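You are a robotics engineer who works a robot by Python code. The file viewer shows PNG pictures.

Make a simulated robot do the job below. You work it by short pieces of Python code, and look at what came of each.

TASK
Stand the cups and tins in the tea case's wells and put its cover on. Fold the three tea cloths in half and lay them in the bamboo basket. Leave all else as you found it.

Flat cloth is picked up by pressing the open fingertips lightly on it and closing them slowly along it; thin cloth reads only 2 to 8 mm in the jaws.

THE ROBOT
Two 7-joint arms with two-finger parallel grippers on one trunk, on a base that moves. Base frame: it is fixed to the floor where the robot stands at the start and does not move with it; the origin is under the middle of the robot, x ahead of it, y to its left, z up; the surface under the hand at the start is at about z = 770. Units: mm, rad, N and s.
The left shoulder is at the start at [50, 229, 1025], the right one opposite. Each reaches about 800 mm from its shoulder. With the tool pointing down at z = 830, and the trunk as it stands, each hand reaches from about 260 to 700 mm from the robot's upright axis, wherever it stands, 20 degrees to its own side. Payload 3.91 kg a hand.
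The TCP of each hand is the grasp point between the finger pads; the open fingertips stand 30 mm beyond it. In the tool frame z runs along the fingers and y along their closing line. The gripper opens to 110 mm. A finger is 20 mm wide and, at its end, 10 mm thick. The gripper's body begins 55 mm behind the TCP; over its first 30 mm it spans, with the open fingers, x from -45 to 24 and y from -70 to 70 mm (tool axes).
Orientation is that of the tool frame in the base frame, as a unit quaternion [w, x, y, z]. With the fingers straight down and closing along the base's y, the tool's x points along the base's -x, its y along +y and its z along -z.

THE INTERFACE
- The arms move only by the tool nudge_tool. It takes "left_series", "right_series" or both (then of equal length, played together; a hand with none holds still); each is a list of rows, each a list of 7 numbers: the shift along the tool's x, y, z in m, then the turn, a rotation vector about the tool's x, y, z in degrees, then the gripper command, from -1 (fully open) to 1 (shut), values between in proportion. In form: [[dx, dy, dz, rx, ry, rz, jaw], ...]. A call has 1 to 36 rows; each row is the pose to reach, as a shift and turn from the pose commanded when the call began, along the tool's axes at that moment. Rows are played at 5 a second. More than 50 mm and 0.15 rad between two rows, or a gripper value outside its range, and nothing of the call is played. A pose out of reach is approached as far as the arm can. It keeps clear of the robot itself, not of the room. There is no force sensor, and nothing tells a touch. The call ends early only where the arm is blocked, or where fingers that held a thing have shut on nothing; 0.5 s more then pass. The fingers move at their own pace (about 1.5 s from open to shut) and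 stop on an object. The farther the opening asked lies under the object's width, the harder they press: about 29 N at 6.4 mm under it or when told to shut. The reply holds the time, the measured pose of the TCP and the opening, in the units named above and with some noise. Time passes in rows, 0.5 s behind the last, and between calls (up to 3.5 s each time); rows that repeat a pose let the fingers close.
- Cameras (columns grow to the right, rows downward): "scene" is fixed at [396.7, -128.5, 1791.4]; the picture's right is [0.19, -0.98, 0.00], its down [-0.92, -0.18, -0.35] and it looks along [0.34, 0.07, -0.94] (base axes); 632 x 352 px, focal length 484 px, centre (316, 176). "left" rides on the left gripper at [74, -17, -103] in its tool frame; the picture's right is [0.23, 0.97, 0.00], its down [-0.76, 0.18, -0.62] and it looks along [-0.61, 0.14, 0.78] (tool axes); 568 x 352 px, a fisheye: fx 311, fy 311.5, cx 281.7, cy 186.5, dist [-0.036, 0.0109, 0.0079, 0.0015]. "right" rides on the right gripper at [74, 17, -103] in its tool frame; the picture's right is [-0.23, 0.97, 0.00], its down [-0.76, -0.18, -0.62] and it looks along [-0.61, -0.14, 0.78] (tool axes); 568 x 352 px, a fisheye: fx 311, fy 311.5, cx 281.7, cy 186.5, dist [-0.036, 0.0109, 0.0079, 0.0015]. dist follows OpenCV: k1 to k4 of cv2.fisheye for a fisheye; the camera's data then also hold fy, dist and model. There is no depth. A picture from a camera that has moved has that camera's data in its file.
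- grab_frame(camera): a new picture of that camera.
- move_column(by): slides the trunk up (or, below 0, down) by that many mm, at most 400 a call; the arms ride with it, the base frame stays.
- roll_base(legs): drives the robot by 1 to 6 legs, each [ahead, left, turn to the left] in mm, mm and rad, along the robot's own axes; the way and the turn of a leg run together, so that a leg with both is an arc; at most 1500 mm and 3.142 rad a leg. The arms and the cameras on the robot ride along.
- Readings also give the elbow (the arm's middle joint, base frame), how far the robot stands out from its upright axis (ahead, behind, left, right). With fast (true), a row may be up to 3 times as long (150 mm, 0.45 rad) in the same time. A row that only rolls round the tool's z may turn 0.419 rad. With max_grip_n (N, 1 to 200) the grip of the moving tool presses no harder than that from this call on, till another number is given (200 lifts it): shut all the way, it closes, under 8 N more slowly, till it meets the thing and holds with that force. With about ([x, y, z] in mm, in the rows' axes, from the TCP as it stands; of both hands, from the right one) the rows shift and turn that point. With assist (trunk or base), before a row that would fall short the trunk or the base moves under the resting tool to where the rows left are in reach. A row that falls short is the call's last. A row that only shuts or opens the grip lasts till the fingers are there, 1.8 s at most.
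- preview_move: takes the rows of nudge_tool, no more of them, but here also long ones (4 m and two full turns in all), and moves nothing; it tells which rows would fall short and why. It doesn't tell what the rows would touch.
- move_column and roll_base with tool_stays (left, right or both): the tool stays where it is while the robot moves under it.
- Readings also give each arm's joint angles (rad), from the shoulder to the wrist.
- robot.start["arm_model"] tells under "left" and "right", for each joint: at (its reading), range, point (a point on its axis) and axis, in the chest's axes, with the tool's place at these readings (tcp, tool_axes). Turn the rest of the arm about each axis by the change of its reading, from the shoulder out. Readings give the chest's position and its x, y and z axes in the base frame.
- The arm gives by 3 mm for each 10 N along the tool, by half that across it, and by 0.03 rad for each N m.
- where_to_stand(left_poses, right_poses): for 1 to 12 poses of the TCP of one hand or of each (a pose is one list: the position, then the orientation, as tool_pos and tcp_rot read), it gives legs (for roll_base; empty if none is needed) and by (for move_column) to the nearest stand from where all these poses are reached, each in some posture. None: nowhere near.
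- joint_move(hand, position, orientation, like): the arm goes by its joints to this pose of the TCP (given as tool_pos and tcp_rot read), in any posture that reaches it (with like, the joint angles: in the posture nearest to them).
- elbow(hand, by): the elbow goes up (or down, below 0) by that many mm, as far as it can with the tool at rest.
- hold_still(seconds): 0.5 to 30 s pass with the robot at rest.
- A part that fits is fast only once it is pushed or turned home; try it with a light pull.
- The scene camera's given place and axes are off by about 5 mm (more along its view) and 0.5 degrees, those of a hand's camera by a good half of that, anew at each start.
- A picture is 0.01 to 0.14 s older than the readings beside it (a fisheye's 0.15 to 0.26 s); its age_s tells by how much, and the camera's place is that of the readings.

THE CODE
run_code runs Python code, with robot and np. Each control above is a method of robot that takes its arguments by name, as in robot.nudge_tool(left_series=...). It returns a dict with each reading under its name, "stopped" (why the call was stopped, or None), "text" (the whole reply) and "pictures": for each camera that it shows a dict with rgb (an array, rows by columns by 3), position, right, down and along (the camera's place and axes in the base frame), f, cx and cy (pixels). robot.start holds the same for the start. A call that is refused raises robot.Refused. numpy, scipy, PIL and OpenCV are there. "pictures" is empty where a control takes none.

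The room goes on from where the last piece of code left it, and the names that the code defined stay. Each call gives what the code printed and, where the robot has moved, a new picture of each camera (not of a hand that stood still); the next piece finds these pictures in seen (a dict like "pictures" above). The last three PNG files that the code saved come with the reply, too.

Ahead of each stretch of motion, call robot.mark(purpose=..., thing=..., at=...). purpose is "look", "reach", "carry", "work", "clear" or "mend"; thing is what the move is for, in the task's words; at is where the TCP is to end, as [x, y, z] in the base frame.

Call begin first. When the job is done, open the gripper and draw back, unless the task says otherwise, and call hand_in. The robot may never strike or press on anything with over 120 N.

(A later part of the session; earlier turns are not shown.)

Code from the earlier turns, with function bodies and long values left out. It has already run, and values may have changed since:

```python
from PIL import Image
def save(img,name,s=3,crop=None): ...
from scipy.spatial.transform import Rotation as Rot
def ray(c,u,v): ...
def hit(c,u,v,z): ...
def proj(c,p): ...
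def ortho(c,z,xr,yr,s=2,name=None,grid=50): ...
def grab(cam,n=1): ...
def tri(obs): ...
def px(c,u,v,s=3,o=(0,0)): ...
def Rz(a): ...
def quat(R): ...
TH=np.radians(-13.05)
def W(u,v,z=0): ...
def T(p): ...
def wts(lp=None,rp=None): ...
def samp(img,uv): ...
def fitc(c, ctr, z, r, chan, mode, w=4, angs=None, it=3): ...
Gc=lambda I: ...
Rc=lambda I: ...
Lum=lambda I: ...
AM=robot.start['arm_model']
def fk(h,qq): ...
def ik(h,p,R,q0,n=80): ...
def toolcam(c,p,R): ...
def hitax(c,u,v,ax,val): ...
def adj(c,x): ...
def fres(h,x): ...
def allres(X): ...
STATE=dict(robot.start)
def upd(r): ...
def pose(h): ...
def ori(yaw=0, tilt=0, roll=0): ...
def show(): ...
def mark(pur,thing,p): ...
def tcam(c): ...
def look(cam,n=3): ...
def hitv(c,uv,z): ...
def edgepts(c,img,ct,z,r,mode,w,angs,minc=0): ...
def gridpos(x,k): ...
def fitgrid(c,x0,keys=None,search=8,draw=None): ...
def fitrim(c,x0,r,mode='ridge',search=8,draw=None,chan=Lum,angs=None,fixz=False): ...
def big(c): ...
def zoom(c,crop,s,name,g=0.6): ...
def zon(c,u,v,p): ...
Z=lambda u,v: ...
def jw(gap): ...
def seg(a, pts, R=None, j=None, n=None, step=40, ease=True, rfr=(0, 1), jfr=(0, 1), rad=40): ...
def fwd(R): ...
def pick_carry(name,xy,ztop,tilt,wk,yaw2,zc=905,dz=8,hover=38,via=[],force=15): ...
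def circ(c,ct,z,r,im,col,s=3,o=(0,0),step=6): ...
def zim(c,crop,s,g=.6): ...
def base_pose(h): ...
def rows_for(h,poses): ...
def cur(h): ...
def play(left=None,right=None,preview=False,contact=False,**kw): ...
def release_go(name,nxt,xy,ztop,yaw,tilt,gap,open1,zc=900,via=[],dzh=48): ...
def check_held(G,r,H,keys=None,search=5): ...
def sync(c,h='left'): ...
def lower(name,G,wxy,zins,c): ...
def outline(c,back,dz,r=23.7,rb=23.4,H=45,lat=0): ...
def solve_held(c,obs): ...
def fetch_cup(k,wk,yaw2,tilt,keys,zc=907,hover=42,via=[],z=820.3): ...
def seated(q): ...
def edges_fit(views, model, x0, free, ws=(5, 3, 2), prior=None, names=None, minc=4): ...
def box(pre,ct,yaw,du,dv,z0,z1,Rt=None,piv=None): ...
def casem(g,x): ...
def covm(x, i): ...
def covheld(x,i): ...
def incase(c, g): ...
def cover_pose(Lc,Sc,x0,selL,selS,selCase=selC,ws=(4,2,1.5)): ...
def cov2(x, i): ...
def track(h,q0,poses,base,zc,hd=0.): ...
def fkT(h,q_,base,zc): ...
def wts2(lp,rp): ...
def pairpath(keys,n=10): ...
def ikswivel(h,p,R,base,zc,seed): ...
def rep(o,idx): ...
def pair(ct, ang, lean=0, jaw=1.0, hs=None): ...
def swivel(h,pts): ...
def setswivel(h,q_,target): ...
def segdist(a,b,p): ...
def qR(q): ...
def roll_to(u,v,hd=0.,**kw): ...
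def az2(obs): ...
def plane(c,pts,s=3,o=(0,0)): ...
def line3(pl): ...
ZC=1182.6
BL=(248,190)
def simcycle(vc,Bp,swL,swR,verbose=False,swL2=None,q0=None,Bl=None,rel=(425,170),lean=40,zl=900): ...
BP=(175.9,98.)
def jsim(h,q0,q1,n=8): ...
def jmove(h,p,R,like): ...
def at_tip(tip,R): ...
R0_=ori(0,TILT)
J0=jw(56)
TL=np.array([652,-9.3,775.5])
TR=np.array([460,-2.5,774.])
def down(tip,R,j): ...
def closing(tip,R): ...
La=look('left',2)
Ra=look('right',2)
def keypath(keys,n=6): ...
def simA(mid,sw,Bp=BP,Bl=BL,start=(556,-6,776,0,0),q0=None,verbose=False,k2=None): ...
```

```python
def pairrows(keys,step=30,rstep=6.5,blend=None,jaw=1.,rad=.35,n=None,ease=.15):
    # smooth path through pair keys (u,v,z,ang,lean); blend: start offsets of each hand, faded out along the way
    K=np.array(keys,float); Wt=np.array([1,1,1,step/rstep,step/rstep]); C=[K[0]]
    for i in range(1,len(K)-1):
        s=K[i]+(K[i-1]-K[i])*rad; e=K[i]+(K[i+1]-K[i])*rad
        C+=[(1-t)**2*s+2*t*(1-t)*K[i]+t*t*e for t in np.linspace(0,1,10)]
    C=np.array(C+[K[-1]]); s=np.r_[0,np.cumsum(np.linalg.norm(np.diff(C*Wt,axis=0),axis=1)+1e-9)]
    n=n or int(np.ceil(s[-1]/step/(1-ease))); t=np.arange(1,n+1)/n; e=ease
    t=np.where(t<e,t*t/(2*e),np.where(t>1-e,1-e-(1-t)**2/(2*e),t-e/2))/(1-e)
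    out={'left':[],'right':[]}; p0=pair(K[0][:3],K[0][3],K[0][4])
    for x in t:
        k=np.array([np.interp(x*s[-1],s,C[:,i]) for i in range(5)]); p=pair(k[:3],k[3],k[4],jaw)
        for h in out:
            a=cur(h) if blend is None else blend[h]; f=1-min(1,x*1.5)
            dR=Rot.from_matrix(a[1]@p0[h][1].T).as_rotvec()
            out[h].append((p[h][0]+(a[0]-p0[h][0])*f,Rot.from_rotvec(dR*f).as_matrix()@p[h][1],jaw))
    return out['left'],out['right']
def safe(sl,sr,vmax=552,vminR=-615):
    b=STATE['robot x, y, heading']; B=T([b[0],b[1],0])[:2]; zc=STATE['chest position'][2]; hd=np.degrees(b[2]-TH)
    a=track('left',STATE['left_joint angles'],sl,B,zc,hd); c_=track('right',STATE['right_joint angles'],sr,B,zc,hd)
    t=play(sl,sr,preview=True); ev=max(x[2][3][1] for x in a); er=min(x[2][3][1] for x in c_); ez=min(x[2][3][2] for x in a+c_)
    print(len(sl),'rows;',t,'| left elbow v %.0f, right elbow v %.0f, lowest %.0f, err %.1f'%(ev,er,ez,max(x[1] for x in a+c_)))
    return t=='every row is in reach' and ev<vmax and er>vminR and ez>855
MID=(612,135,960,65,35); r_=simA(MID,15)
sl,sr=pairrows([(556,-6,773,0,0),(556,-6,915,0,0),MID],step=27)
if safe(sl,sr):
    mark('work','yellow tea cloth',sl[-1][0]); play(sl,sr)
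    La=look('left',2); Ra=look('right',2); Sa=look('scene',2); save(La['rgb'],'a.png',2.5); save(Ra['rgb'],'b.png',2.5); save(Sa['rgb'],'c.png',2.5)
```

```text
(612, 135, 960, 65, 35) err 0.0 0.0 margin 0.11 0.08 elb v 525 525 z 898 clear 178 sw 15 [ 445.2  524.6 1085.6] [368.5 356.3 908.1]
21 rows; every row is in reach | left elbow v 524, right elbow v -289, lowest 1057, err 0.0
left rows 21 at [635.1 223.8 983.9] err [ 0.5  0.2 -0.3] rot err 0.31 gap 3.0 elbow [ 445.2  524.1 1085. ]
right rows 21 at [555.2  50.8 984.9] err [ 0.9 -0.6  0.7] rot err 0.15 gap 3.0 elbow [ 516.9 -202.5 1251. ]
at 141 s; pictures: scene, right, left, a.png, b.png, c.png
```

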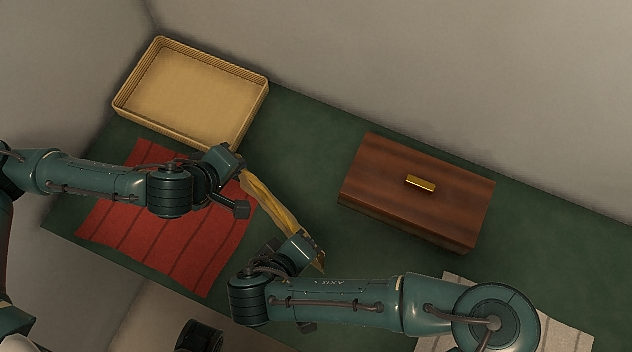

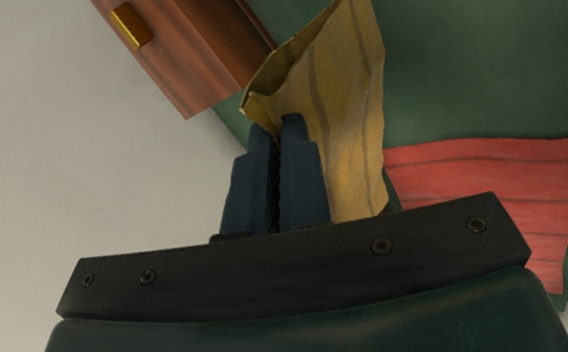

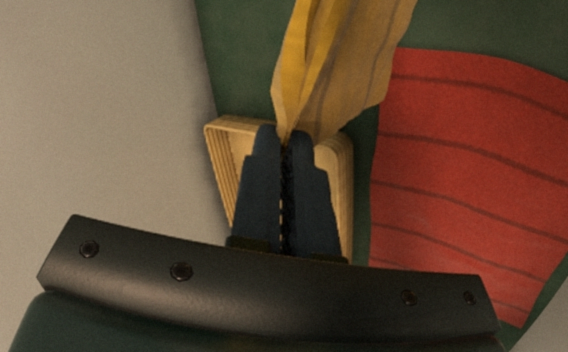

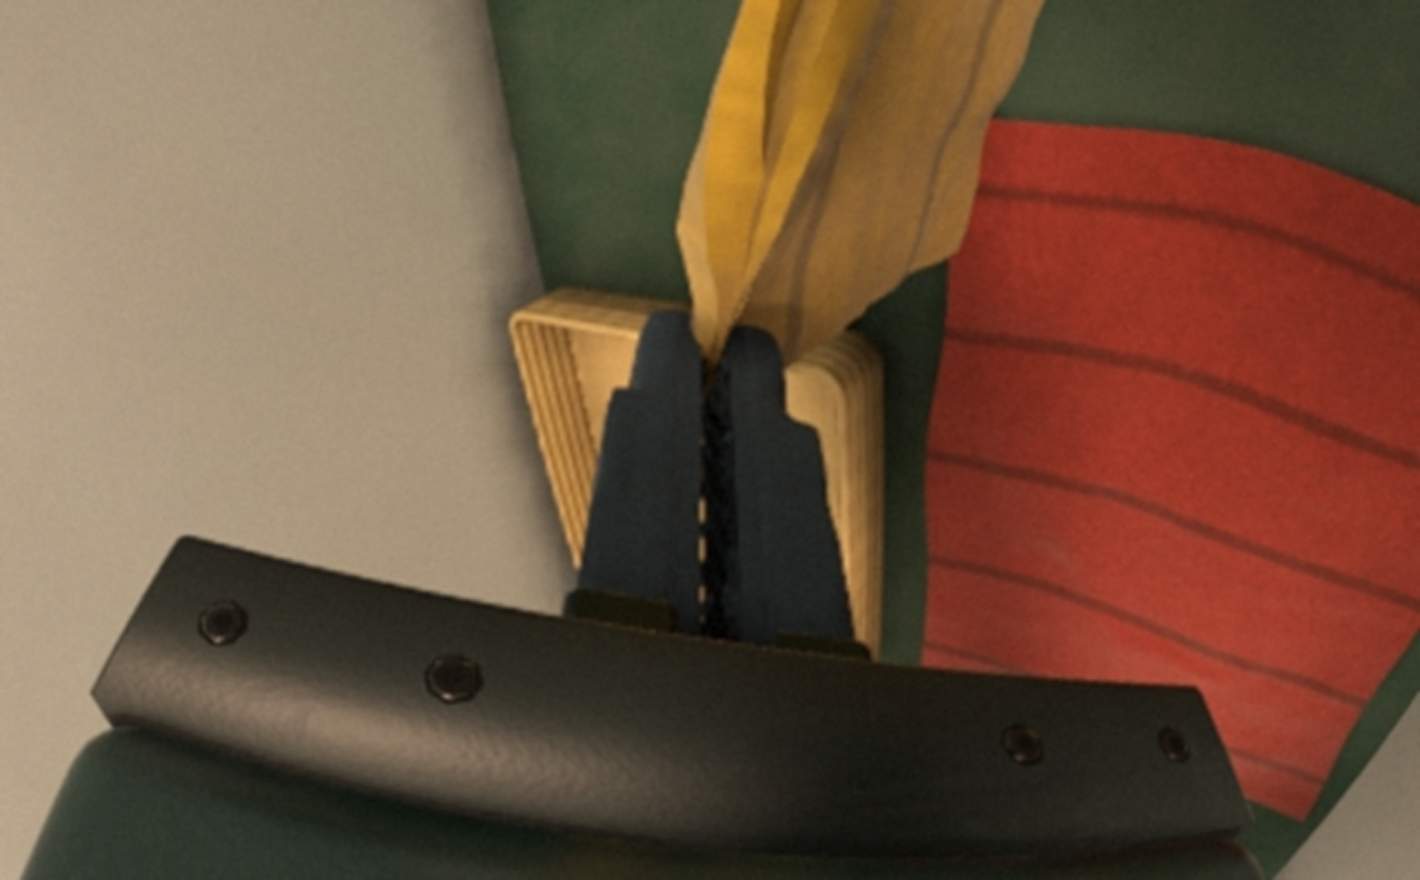

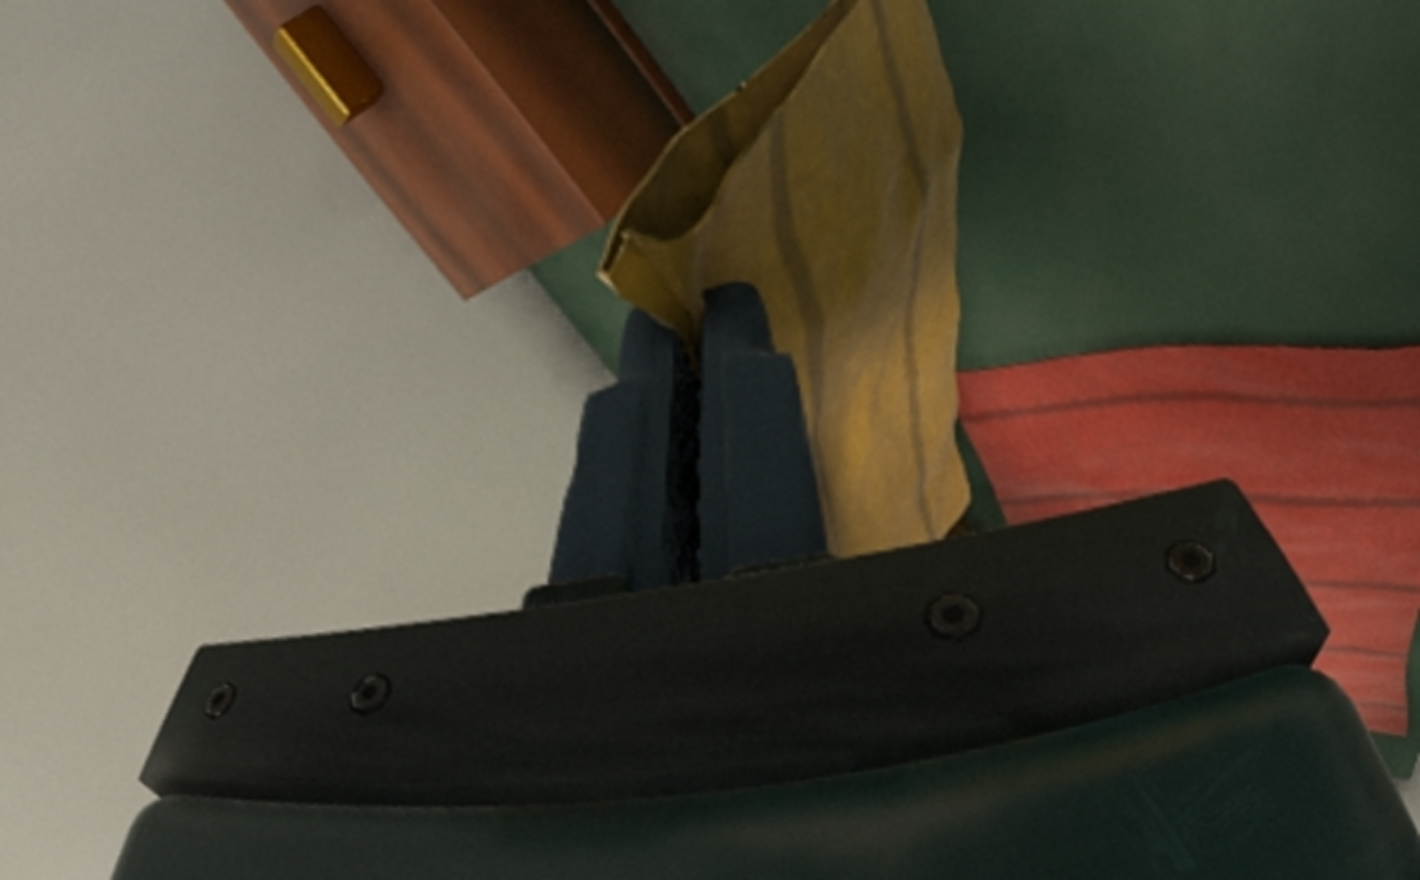

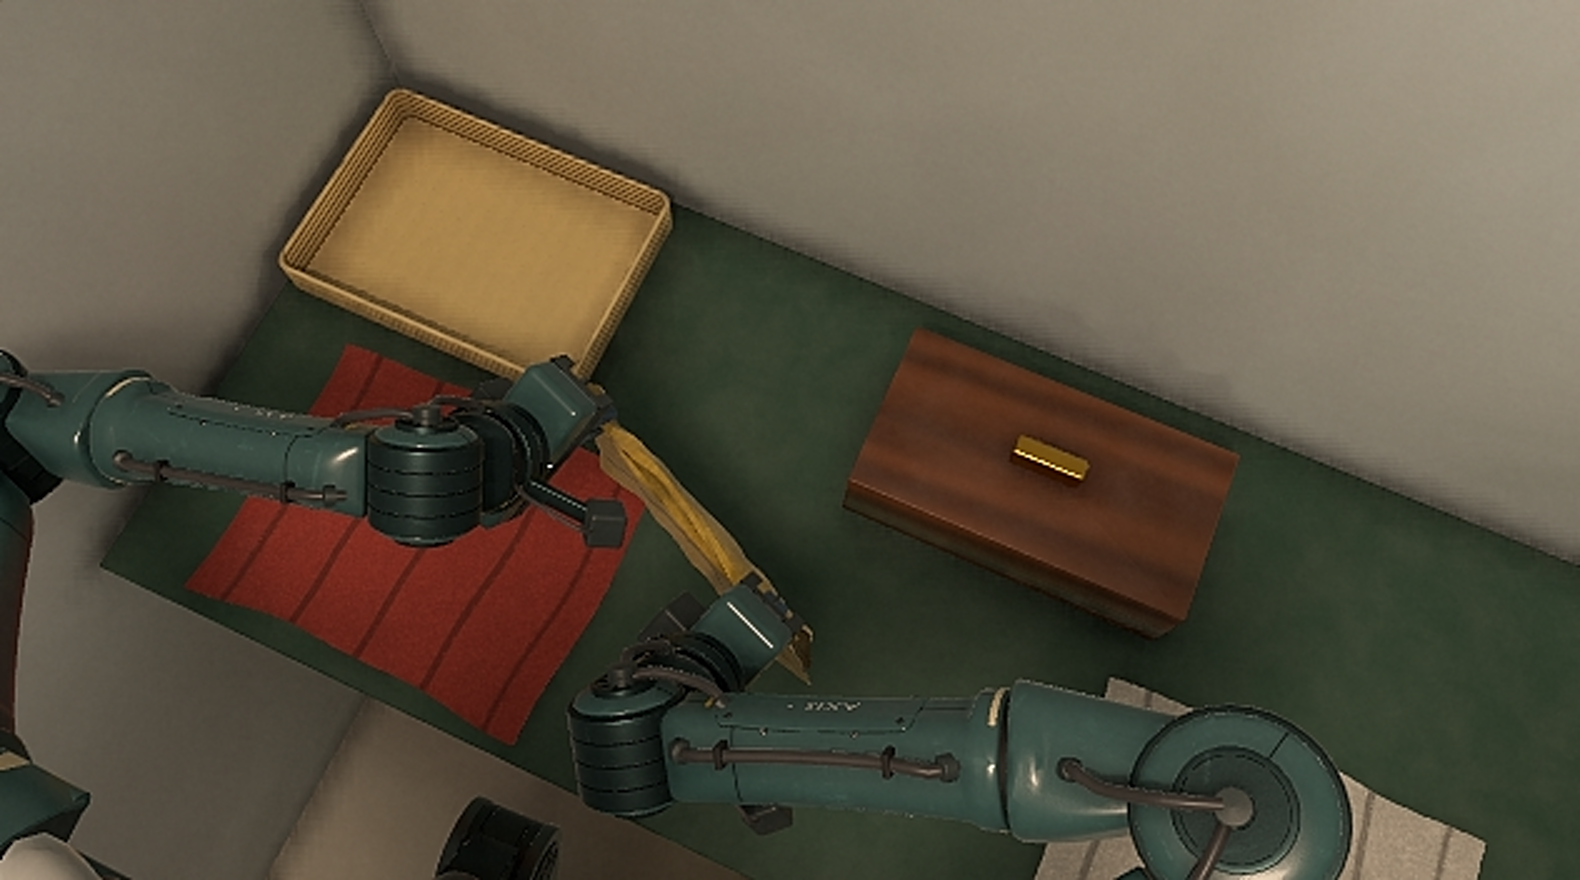

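```python
for uv in ((968,500),(945,540)): print(tri([px(La,960,250,2.5),px(Ra,*uv,2.5)]))
for h in ('left','right'):
    p,R=pose(h); print(h,p+30*R[:,2])
n=Rz(np.radians(65))@[0,1,0]; p0=np.array([612,135,960])
for off in (0,-8):
  for uv in ((962,130),(958,400),(968,500),(912,320),(812,330),(603,272)):
    d=ray(*px(Ra,*uv,2.5)); t=((p0+n*off-Ra['position'])@n)/(d@n); print(off,uv,Ra['position']+t*d,end=';')
  print()
mark('carry','yellow tea cloth',pose('left')[0]); r=upd(robot.elbow(hand='left',by=-178)); print(r['stopped']); show()
print(swivel('left',fk('left',STATE['left_joint angles'])[2]))
```

```text
(array([646.7, 240.7, 831.2]), [0.2, 0.2])
(array([635.3, 226.2, 868.2]), [1.7, 1.7])
left [652.6 221.5 959.7]
right [572.8  48.4 960.7]
0 (962, 130) [586.3  79.8 797.8];0 (958, 400) [640.3 195.8 810.9];0 (968, 500) [683.9 289.2 787.8];0 (912, 320) [604.3 118.5 859.8];0 (812, 330) [584.7  76.5 922.9];0 (603, 272) [559.9  23.3 979.1];
-8 (962, 130) [598.8  87.9 773.1];-8 (958, 400) [658.2 215.3 787.5];-8 (968, 500) [706.1 317.9 762.1];-8 (912, 320) [618.7 130.3 841.3];-8 (812, 330) [597.1  84.1 910.5];-8 (603, 272) [569.9  25.7 972.3];
None
left [634.6 224.2 983.7] yaw 65.0 z [0.585, -0.081, -0.807] gap 3.0 elbow [370.6 362.9 910.1] q [0.43, 0.14, -0.41, 2.19, 0.12, -1.92, 1.7]
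right [555.   51.1 984.6] yaw 64.8 z [0.586, -0.079, -0.807] gap 3.0 elbow [ 517.1 -202.5 1249.9] q [1.82, 0.3, -1.95, 2.26, 1.02, -1.52, 0.85]
base [175.5  97.9] -0.0 chest z 1181.9 t 143.3
16.53480829678821
at 143 s; pictures: scene
```

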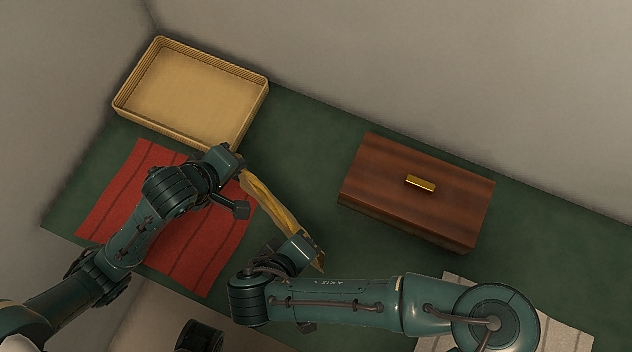

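```python
mark('carry','yellow tea cloth',(707,316,984)); roll_to(*BL); show()
c0=(pose('left')[0]+30*pose('left')[1][:,2]+pose('right')[0]+30*pose('right')[1][:,2])/2; print(c0)
K0=(*c0,65,35)
sl,sr=pairrows([K0,(790,400,970,90,42),(878,449,968,90,42),(882,449,935,90,42)],step=32)
if safe(sl,sr):
    mark('carry','yellow tea cloth',sl[-1][0]); play(sl,sr)
    La=look('left',2); Ra=look('right',2); Sa=look('scene',2); save(La['rgb'],'a.png',2.5); save(Ra['rgb'],'b.png',2.5); save(Sa['rgb'],'c.png',5,(60,0,330,200))
```

```text
left [707.3 316.6 983.8] yaw 65.0 z [0.585, -0.081, -0.807] gap 3.0 elbow [443.2 456.9 910. ] q [0.44, 0.14, -0.42, 2.19, 0.13, -1.92, 1.7]
right [626.5 143.8 984.5] yaw 65.3 z [0.587, -0.076, -0.806] gap 3.0 elbow [ 589.4 -110.8 1249.9] q [1.82, 0.3, -1.95, 2.26, 1.02, -1.52, 0.84]
base [248.  193.1] 0.0 chest z 1181.9 t 145.0
[684.5 227.8 960. ]
14 rows; every row is in reach | left elbow v 522, right elbow v -107, lowest 910, err 0.0
left rows 14 at [861.5 538.5 957.4] err [-0.7 -0.2  0.4] rot err 0.20 gap 3.0 elbow [476.3 517.9 946.1]
right rows 14 at [862.6 348.5 956.1] err [ 0.4 -0.3 -0.9] rot err 0.26 gap 3.0 elbow [ 589.3   65.9 1171. ]
at 149 s; pictures: scene, right, left, a.png, b.png, c.png
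```

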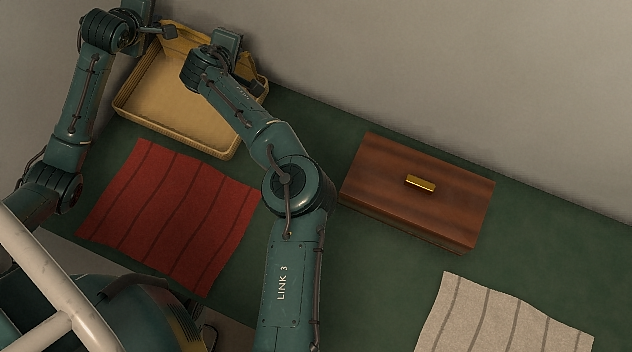

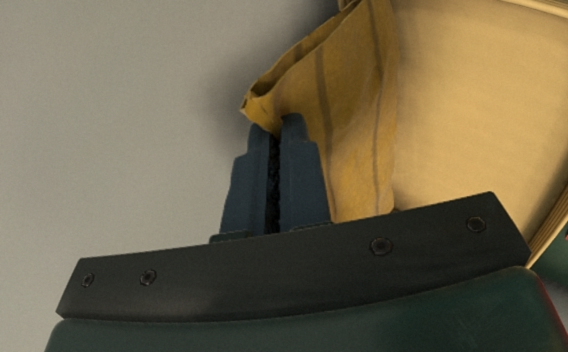

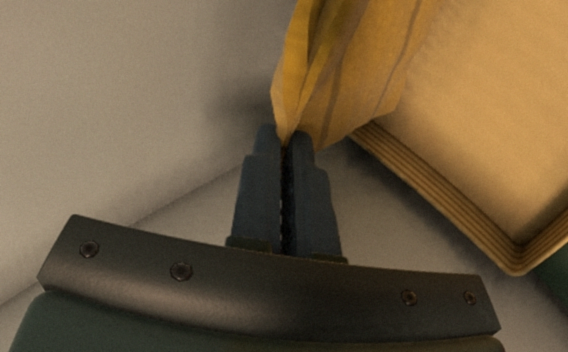

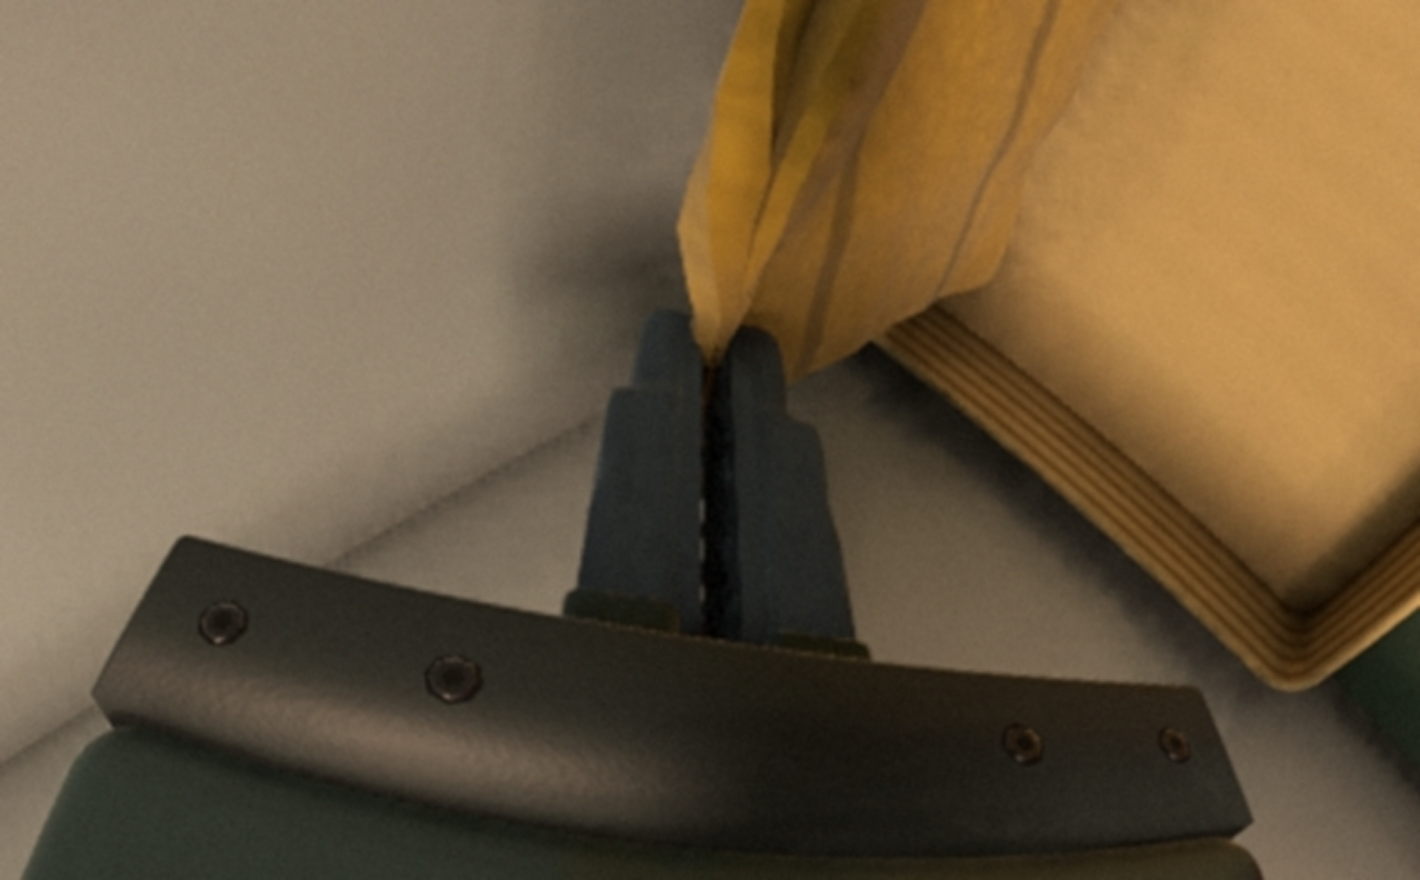

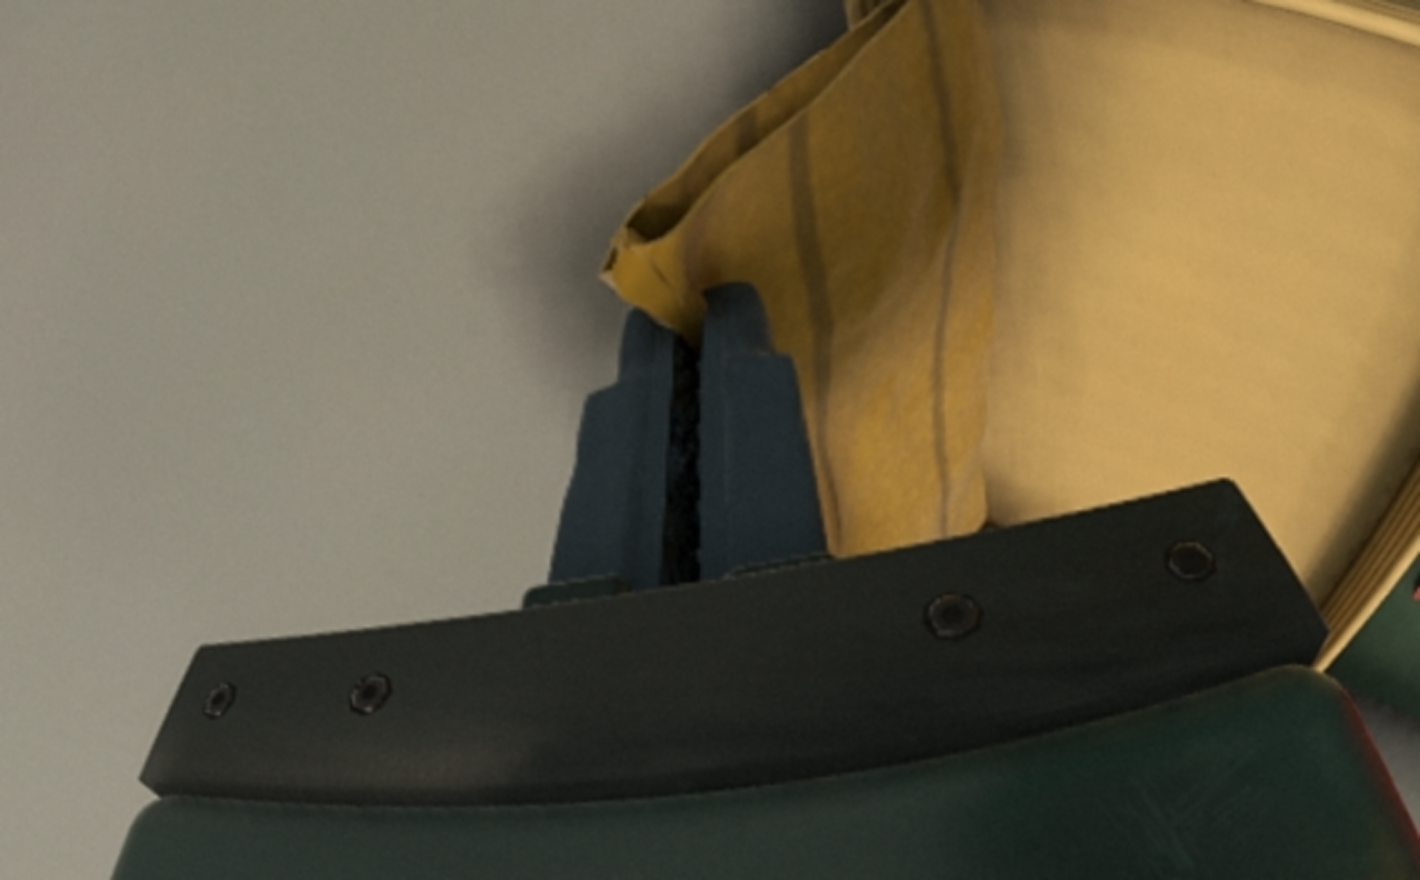

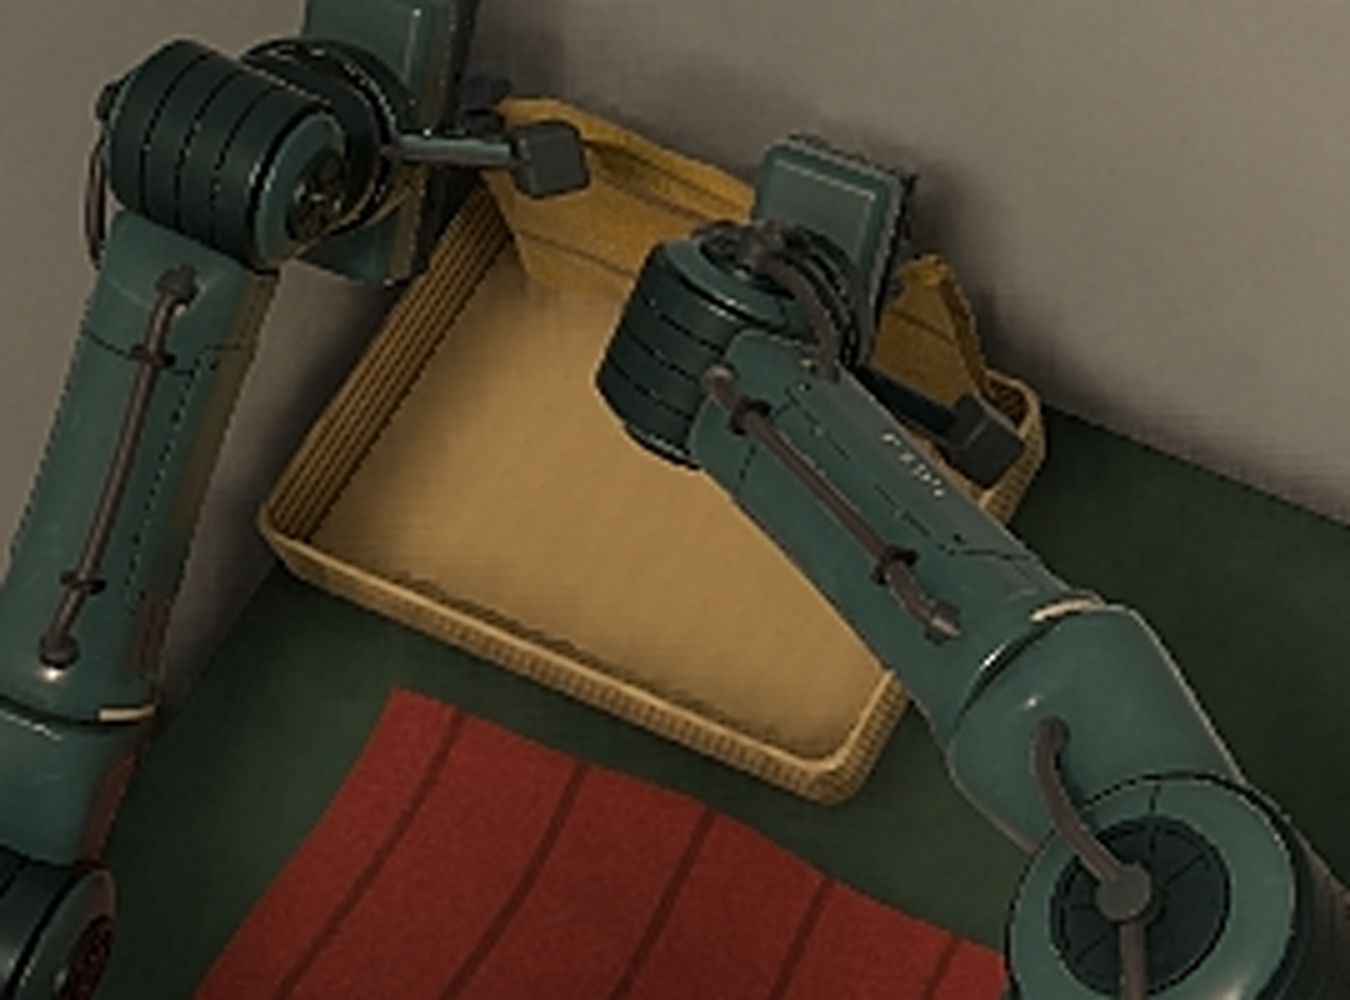

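```python
Sa2=dict(Sa); Sa2['position']=Sa['position']+[-4,-10.7,6]
print('corner',tri([px(La,997,283,2.5),px(Ra,985,520,2.5)]),tri([px(La,997,283,2.5),px(Sa2,530,282,5,(60,0))]))
print('left rim',[hit(*px(La,*uv,2.5),819) for uv in ((880,340),(1260,675),(1295,686),(1410,620))],'floor',[hit(*px(La,*uv,2.5),780) for uv in ((945,308),(1290,605))])
print('right rim',[hit(*px(Ra,*uv,2.5),819) for uv in ((1262,2),(1415,42),(1325,665),(1415,540))])
```

```text
corner (array([869.3, 559.4, 808.4]), [1.2, 1.2]) (array([862.2, 543.8, 836.5]), [1.8, 1.8])
left rim [array([892.2, 599.4, 819. ]), array([714.1, 599.4, 819. ]), array([702.4, 592.3, 819. ]), array([696.4, 544.6, 819. ])] floor [array([887.7, 595.9, 780. ]), array([711.8, 594.5, 780. ])]
right rim [array([797.3, 307.4, 819. ]), array([760.7, 306.5, 819. ]), array([698.1, 535.7, 819. ]), array([702.4, 450.5, 819. ])]
at 149 s; pictures: none, as the robot has not moved
```

```python
sl,sr=pairrows([(882,449,935,90,42),(888,451,912,90,42),(820,451,846,90,38),(765,451,797,90,33)],step=21)
if safe(sl,sr):
    mark('carry','yellow tea cloth',sl[-1][0]); play(sl,sr)
    La=look('left',2); Ra=look('right',2); Sa=look('scene',2); save(La['rgb'],'a.png',2.5); save(Ra['rgb'],'b.png',2.5); save(Sa['rgb'],'c.png',5,(60,0,330,200))
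```

```text
11 rows; every row is in reach | left elbow v 526, right elbow v 57, lowest 894, err 0.0
left rows 11 at [748.6 540.8 822.6] err [-0.3  0.   0.8] rot err 0.32 gap 3.0 elbow [359.6 525.7 894.9]
right rows 11 at [748.7 351.3 821.6] err [-0.2  0.5 -0.2] rot err 0.13 gap 3.0 elbow [ 583.7   54.2 1108.1]
at 153 s; pictures: scene, right, left, a.png, b.png, c.png
```

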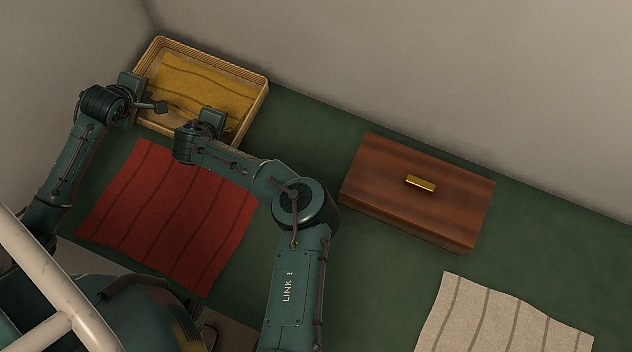

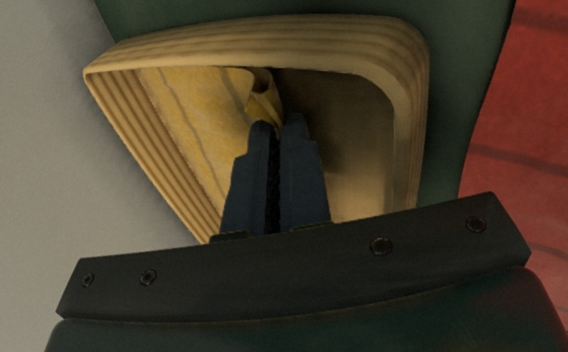

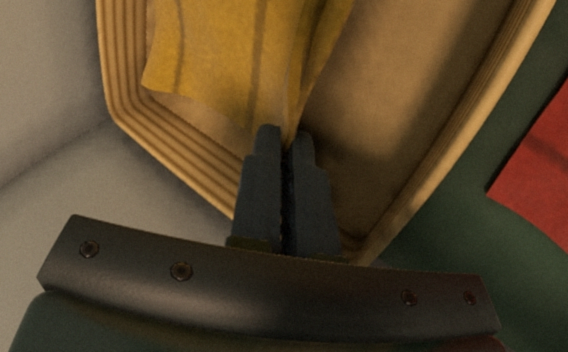

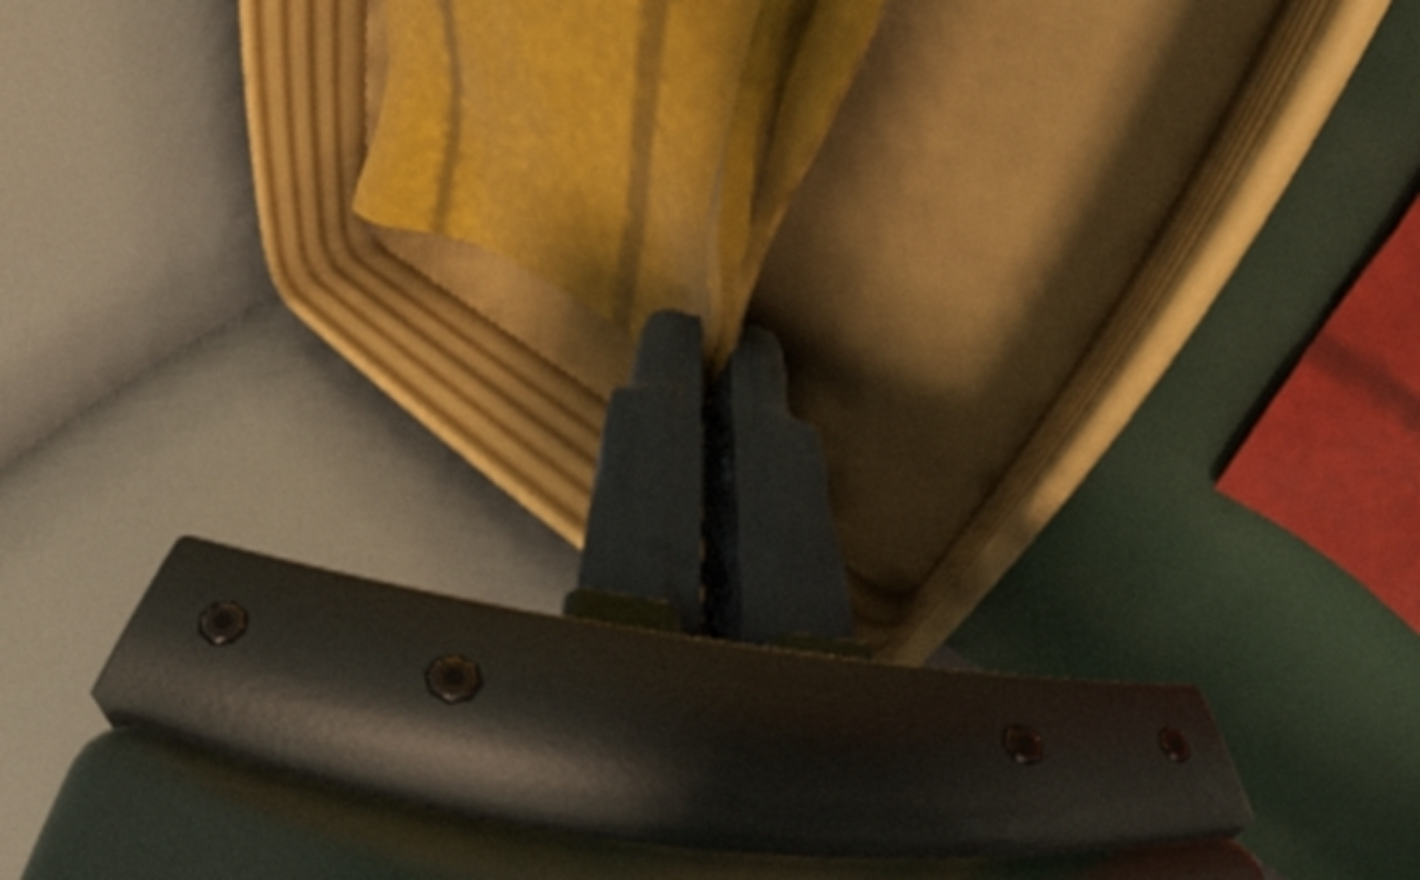

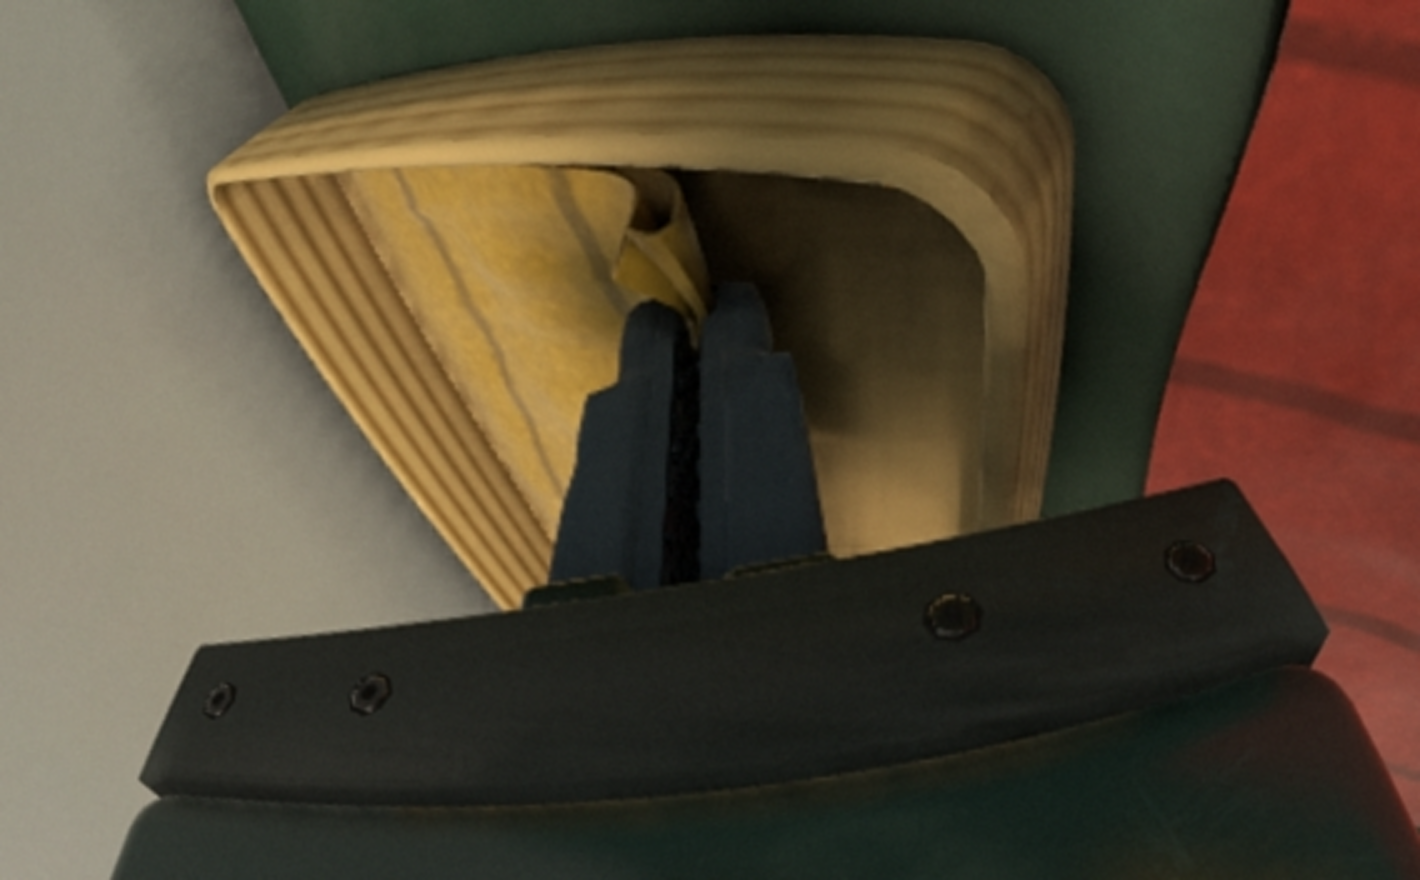

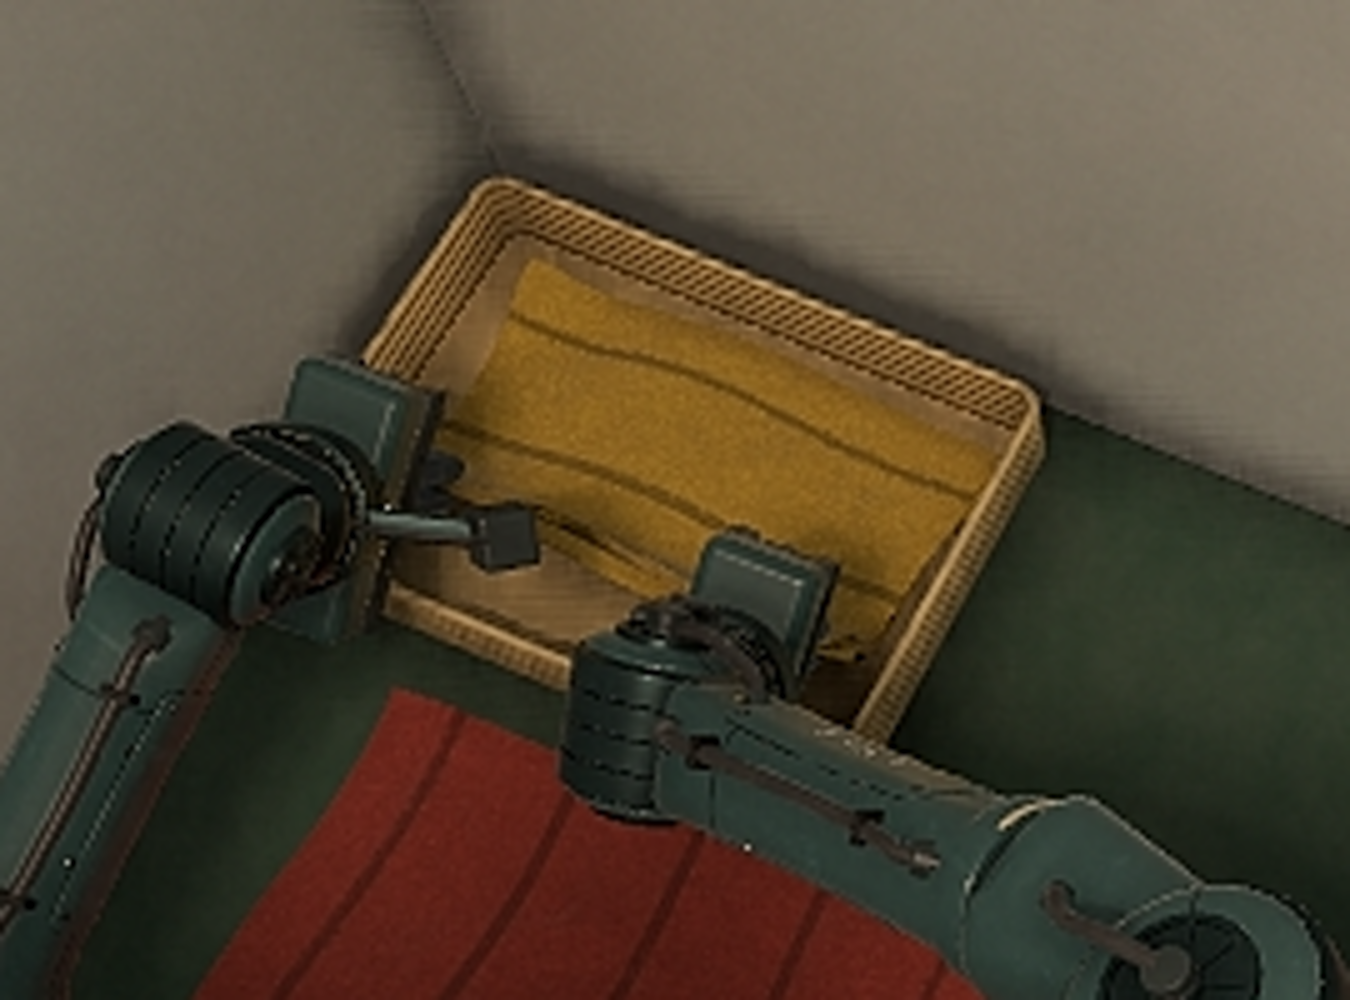

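```python
def letgo(name,end,g1=22):
    u,v,z,ang,lean=end; P_=lambda du,dz,g:pair((u+du,v,z+dz),ang,lean,jw(g))
    seq=[P_(0,0,g1),P_(-5,6,g1),P_(-13,20,g1+4),P_(-19,44,g1+10),P_(-24,68,44),P_(-27,80,56)]
    sl=[p['left'] for p in seq]; sr=[p['right'] for p in seq]
    if safe(sl,sr): mark('clear',name,sl[-1][0]); play(sl,sr); return True
letgo('yellow tea cloth',(765,451,797,90,33))
Sa=look('scene',3); save(Sa['rgb'],'c.png',5,(60,0,330,200)); show()
def simB(keys,Bp,q0=None,n=6,verbose=False):
    q0=q0 or {h:STATE[h+'_joint angles'] for h in ('left','right')}; P_=keypath(keys,n)
    res={h:track(h,q0[h],P_[h],Bp,ZC) for h in q0}; L,Rr=res['left'],res['right']
    cl=min(min(segdist(a[2][3],a[2][5],b[2][5]),segdist(b[2][3],b[2][5],a[2][5])) for a,b in zip(L,Rr))
    mg=lambda h:min(min((x[0]-np.array(AM[h]['range'])[:,0]).min(),(np.array(AM[h]['range'])[:,1]-x[0]).min()) for x in res[h])
    print(Bp,'err %.1f %.1f'%(max(x[1] for x in L),max(x[1] for x in Rr)),'margin %.2f %.2f'%(mg('left'),mg('right')),'elb v %.0f R %.0f'%(max(x[2][3][1] for x in L),min(x[2][3][1] for x in Rr)),'z %.0f'%min(x[2][3][2] for x in L),'clear %.0f'%cl,'end sw %.0f %.0f'%(swivel('left',L[-1][2]),swivel('right',Rr[-1][2])),L[-1][2][3],Rr[-1][2][3])
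    if verbose:
        for h in res: print(h); rep(res[h],list(range(n-1,len(L),n)))
    return {h:res[h][-1][0] for h in res}
for Bp in ((176,170),(200,170),(200,150),(176,193)):
    d=np.array(Bp)-[248,193]
    qe=simB([(738+d[0],451+d[1],877,90,33),(580,380,850,25,8),(556,360,812,0,0),(556,360,776,0,0)],Bp)
```

```text
6 rows; every row is in reach | left elbow v 540, right elbow v 35, lowest 894, err 0.0
left rows 6 at [721.6 541.1 901.6] err [-0.4  0.3 -0.2] rot err 0.40 gap 55.5 elbow [364.5 540.  902.9]
right rows 6 at [722.4 350.8 902.1] err [ 0.4 -0.   0.3] rot err 0.19 gap 55.9 elbow [ 597.9   33.7 1155.9]
left [721.6 541.1 901.6] yaw 90.3 z [0.538, 0.17, -0.826] gap 55.5 elbow [364.5 540.  902.9] q [0.17, 0.39, 0.05, 2.03, 0.2, -1.62, 1.7]
right [722.4 350.8 902.1] yaw 90.0 z [0.538, 0.176, -0.824] gap 55.9 elbow [ 597.9   33.7 1155.9] q [1.5, -0.17, -1.9, 1.39, 0.92, -1.12, 0.19]
base [248.2 193.4] 0.0 chest z 1182.1 t 154.7
(176, 170) err 0.0 0.0 margin 0.20 0.05 elb v 550 R 21 z 912 clear 111 end sw 41 73 [368.9 527.  938.2] [ 470.1   66.4 1037. ]
(200, 170) err 0.0 0.0 margin 0.18 0.04 elb v 555 R 21 z 911 clear 117 end sw 41 72 [376.2 535.6 933.7] [ 489.4   69.5 1032. ]
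(200, 150) err 0.0 6.9 margin 0.20 0.02 elb v 543 R 4 z 912 clear 115 end sw 43 47 [369.  526.5 936.4] [438.6  55.  975.3]
(176, 193) err 0.0 0.0 margin 0.19 0.13 elb v 566 R 40 z 911 clear 117 end sw 40 73 [376.4 536.8 936.2] [ 478.4   67.5 1034. ]
at 155 s; pictures: scene, right, left, c.png
```

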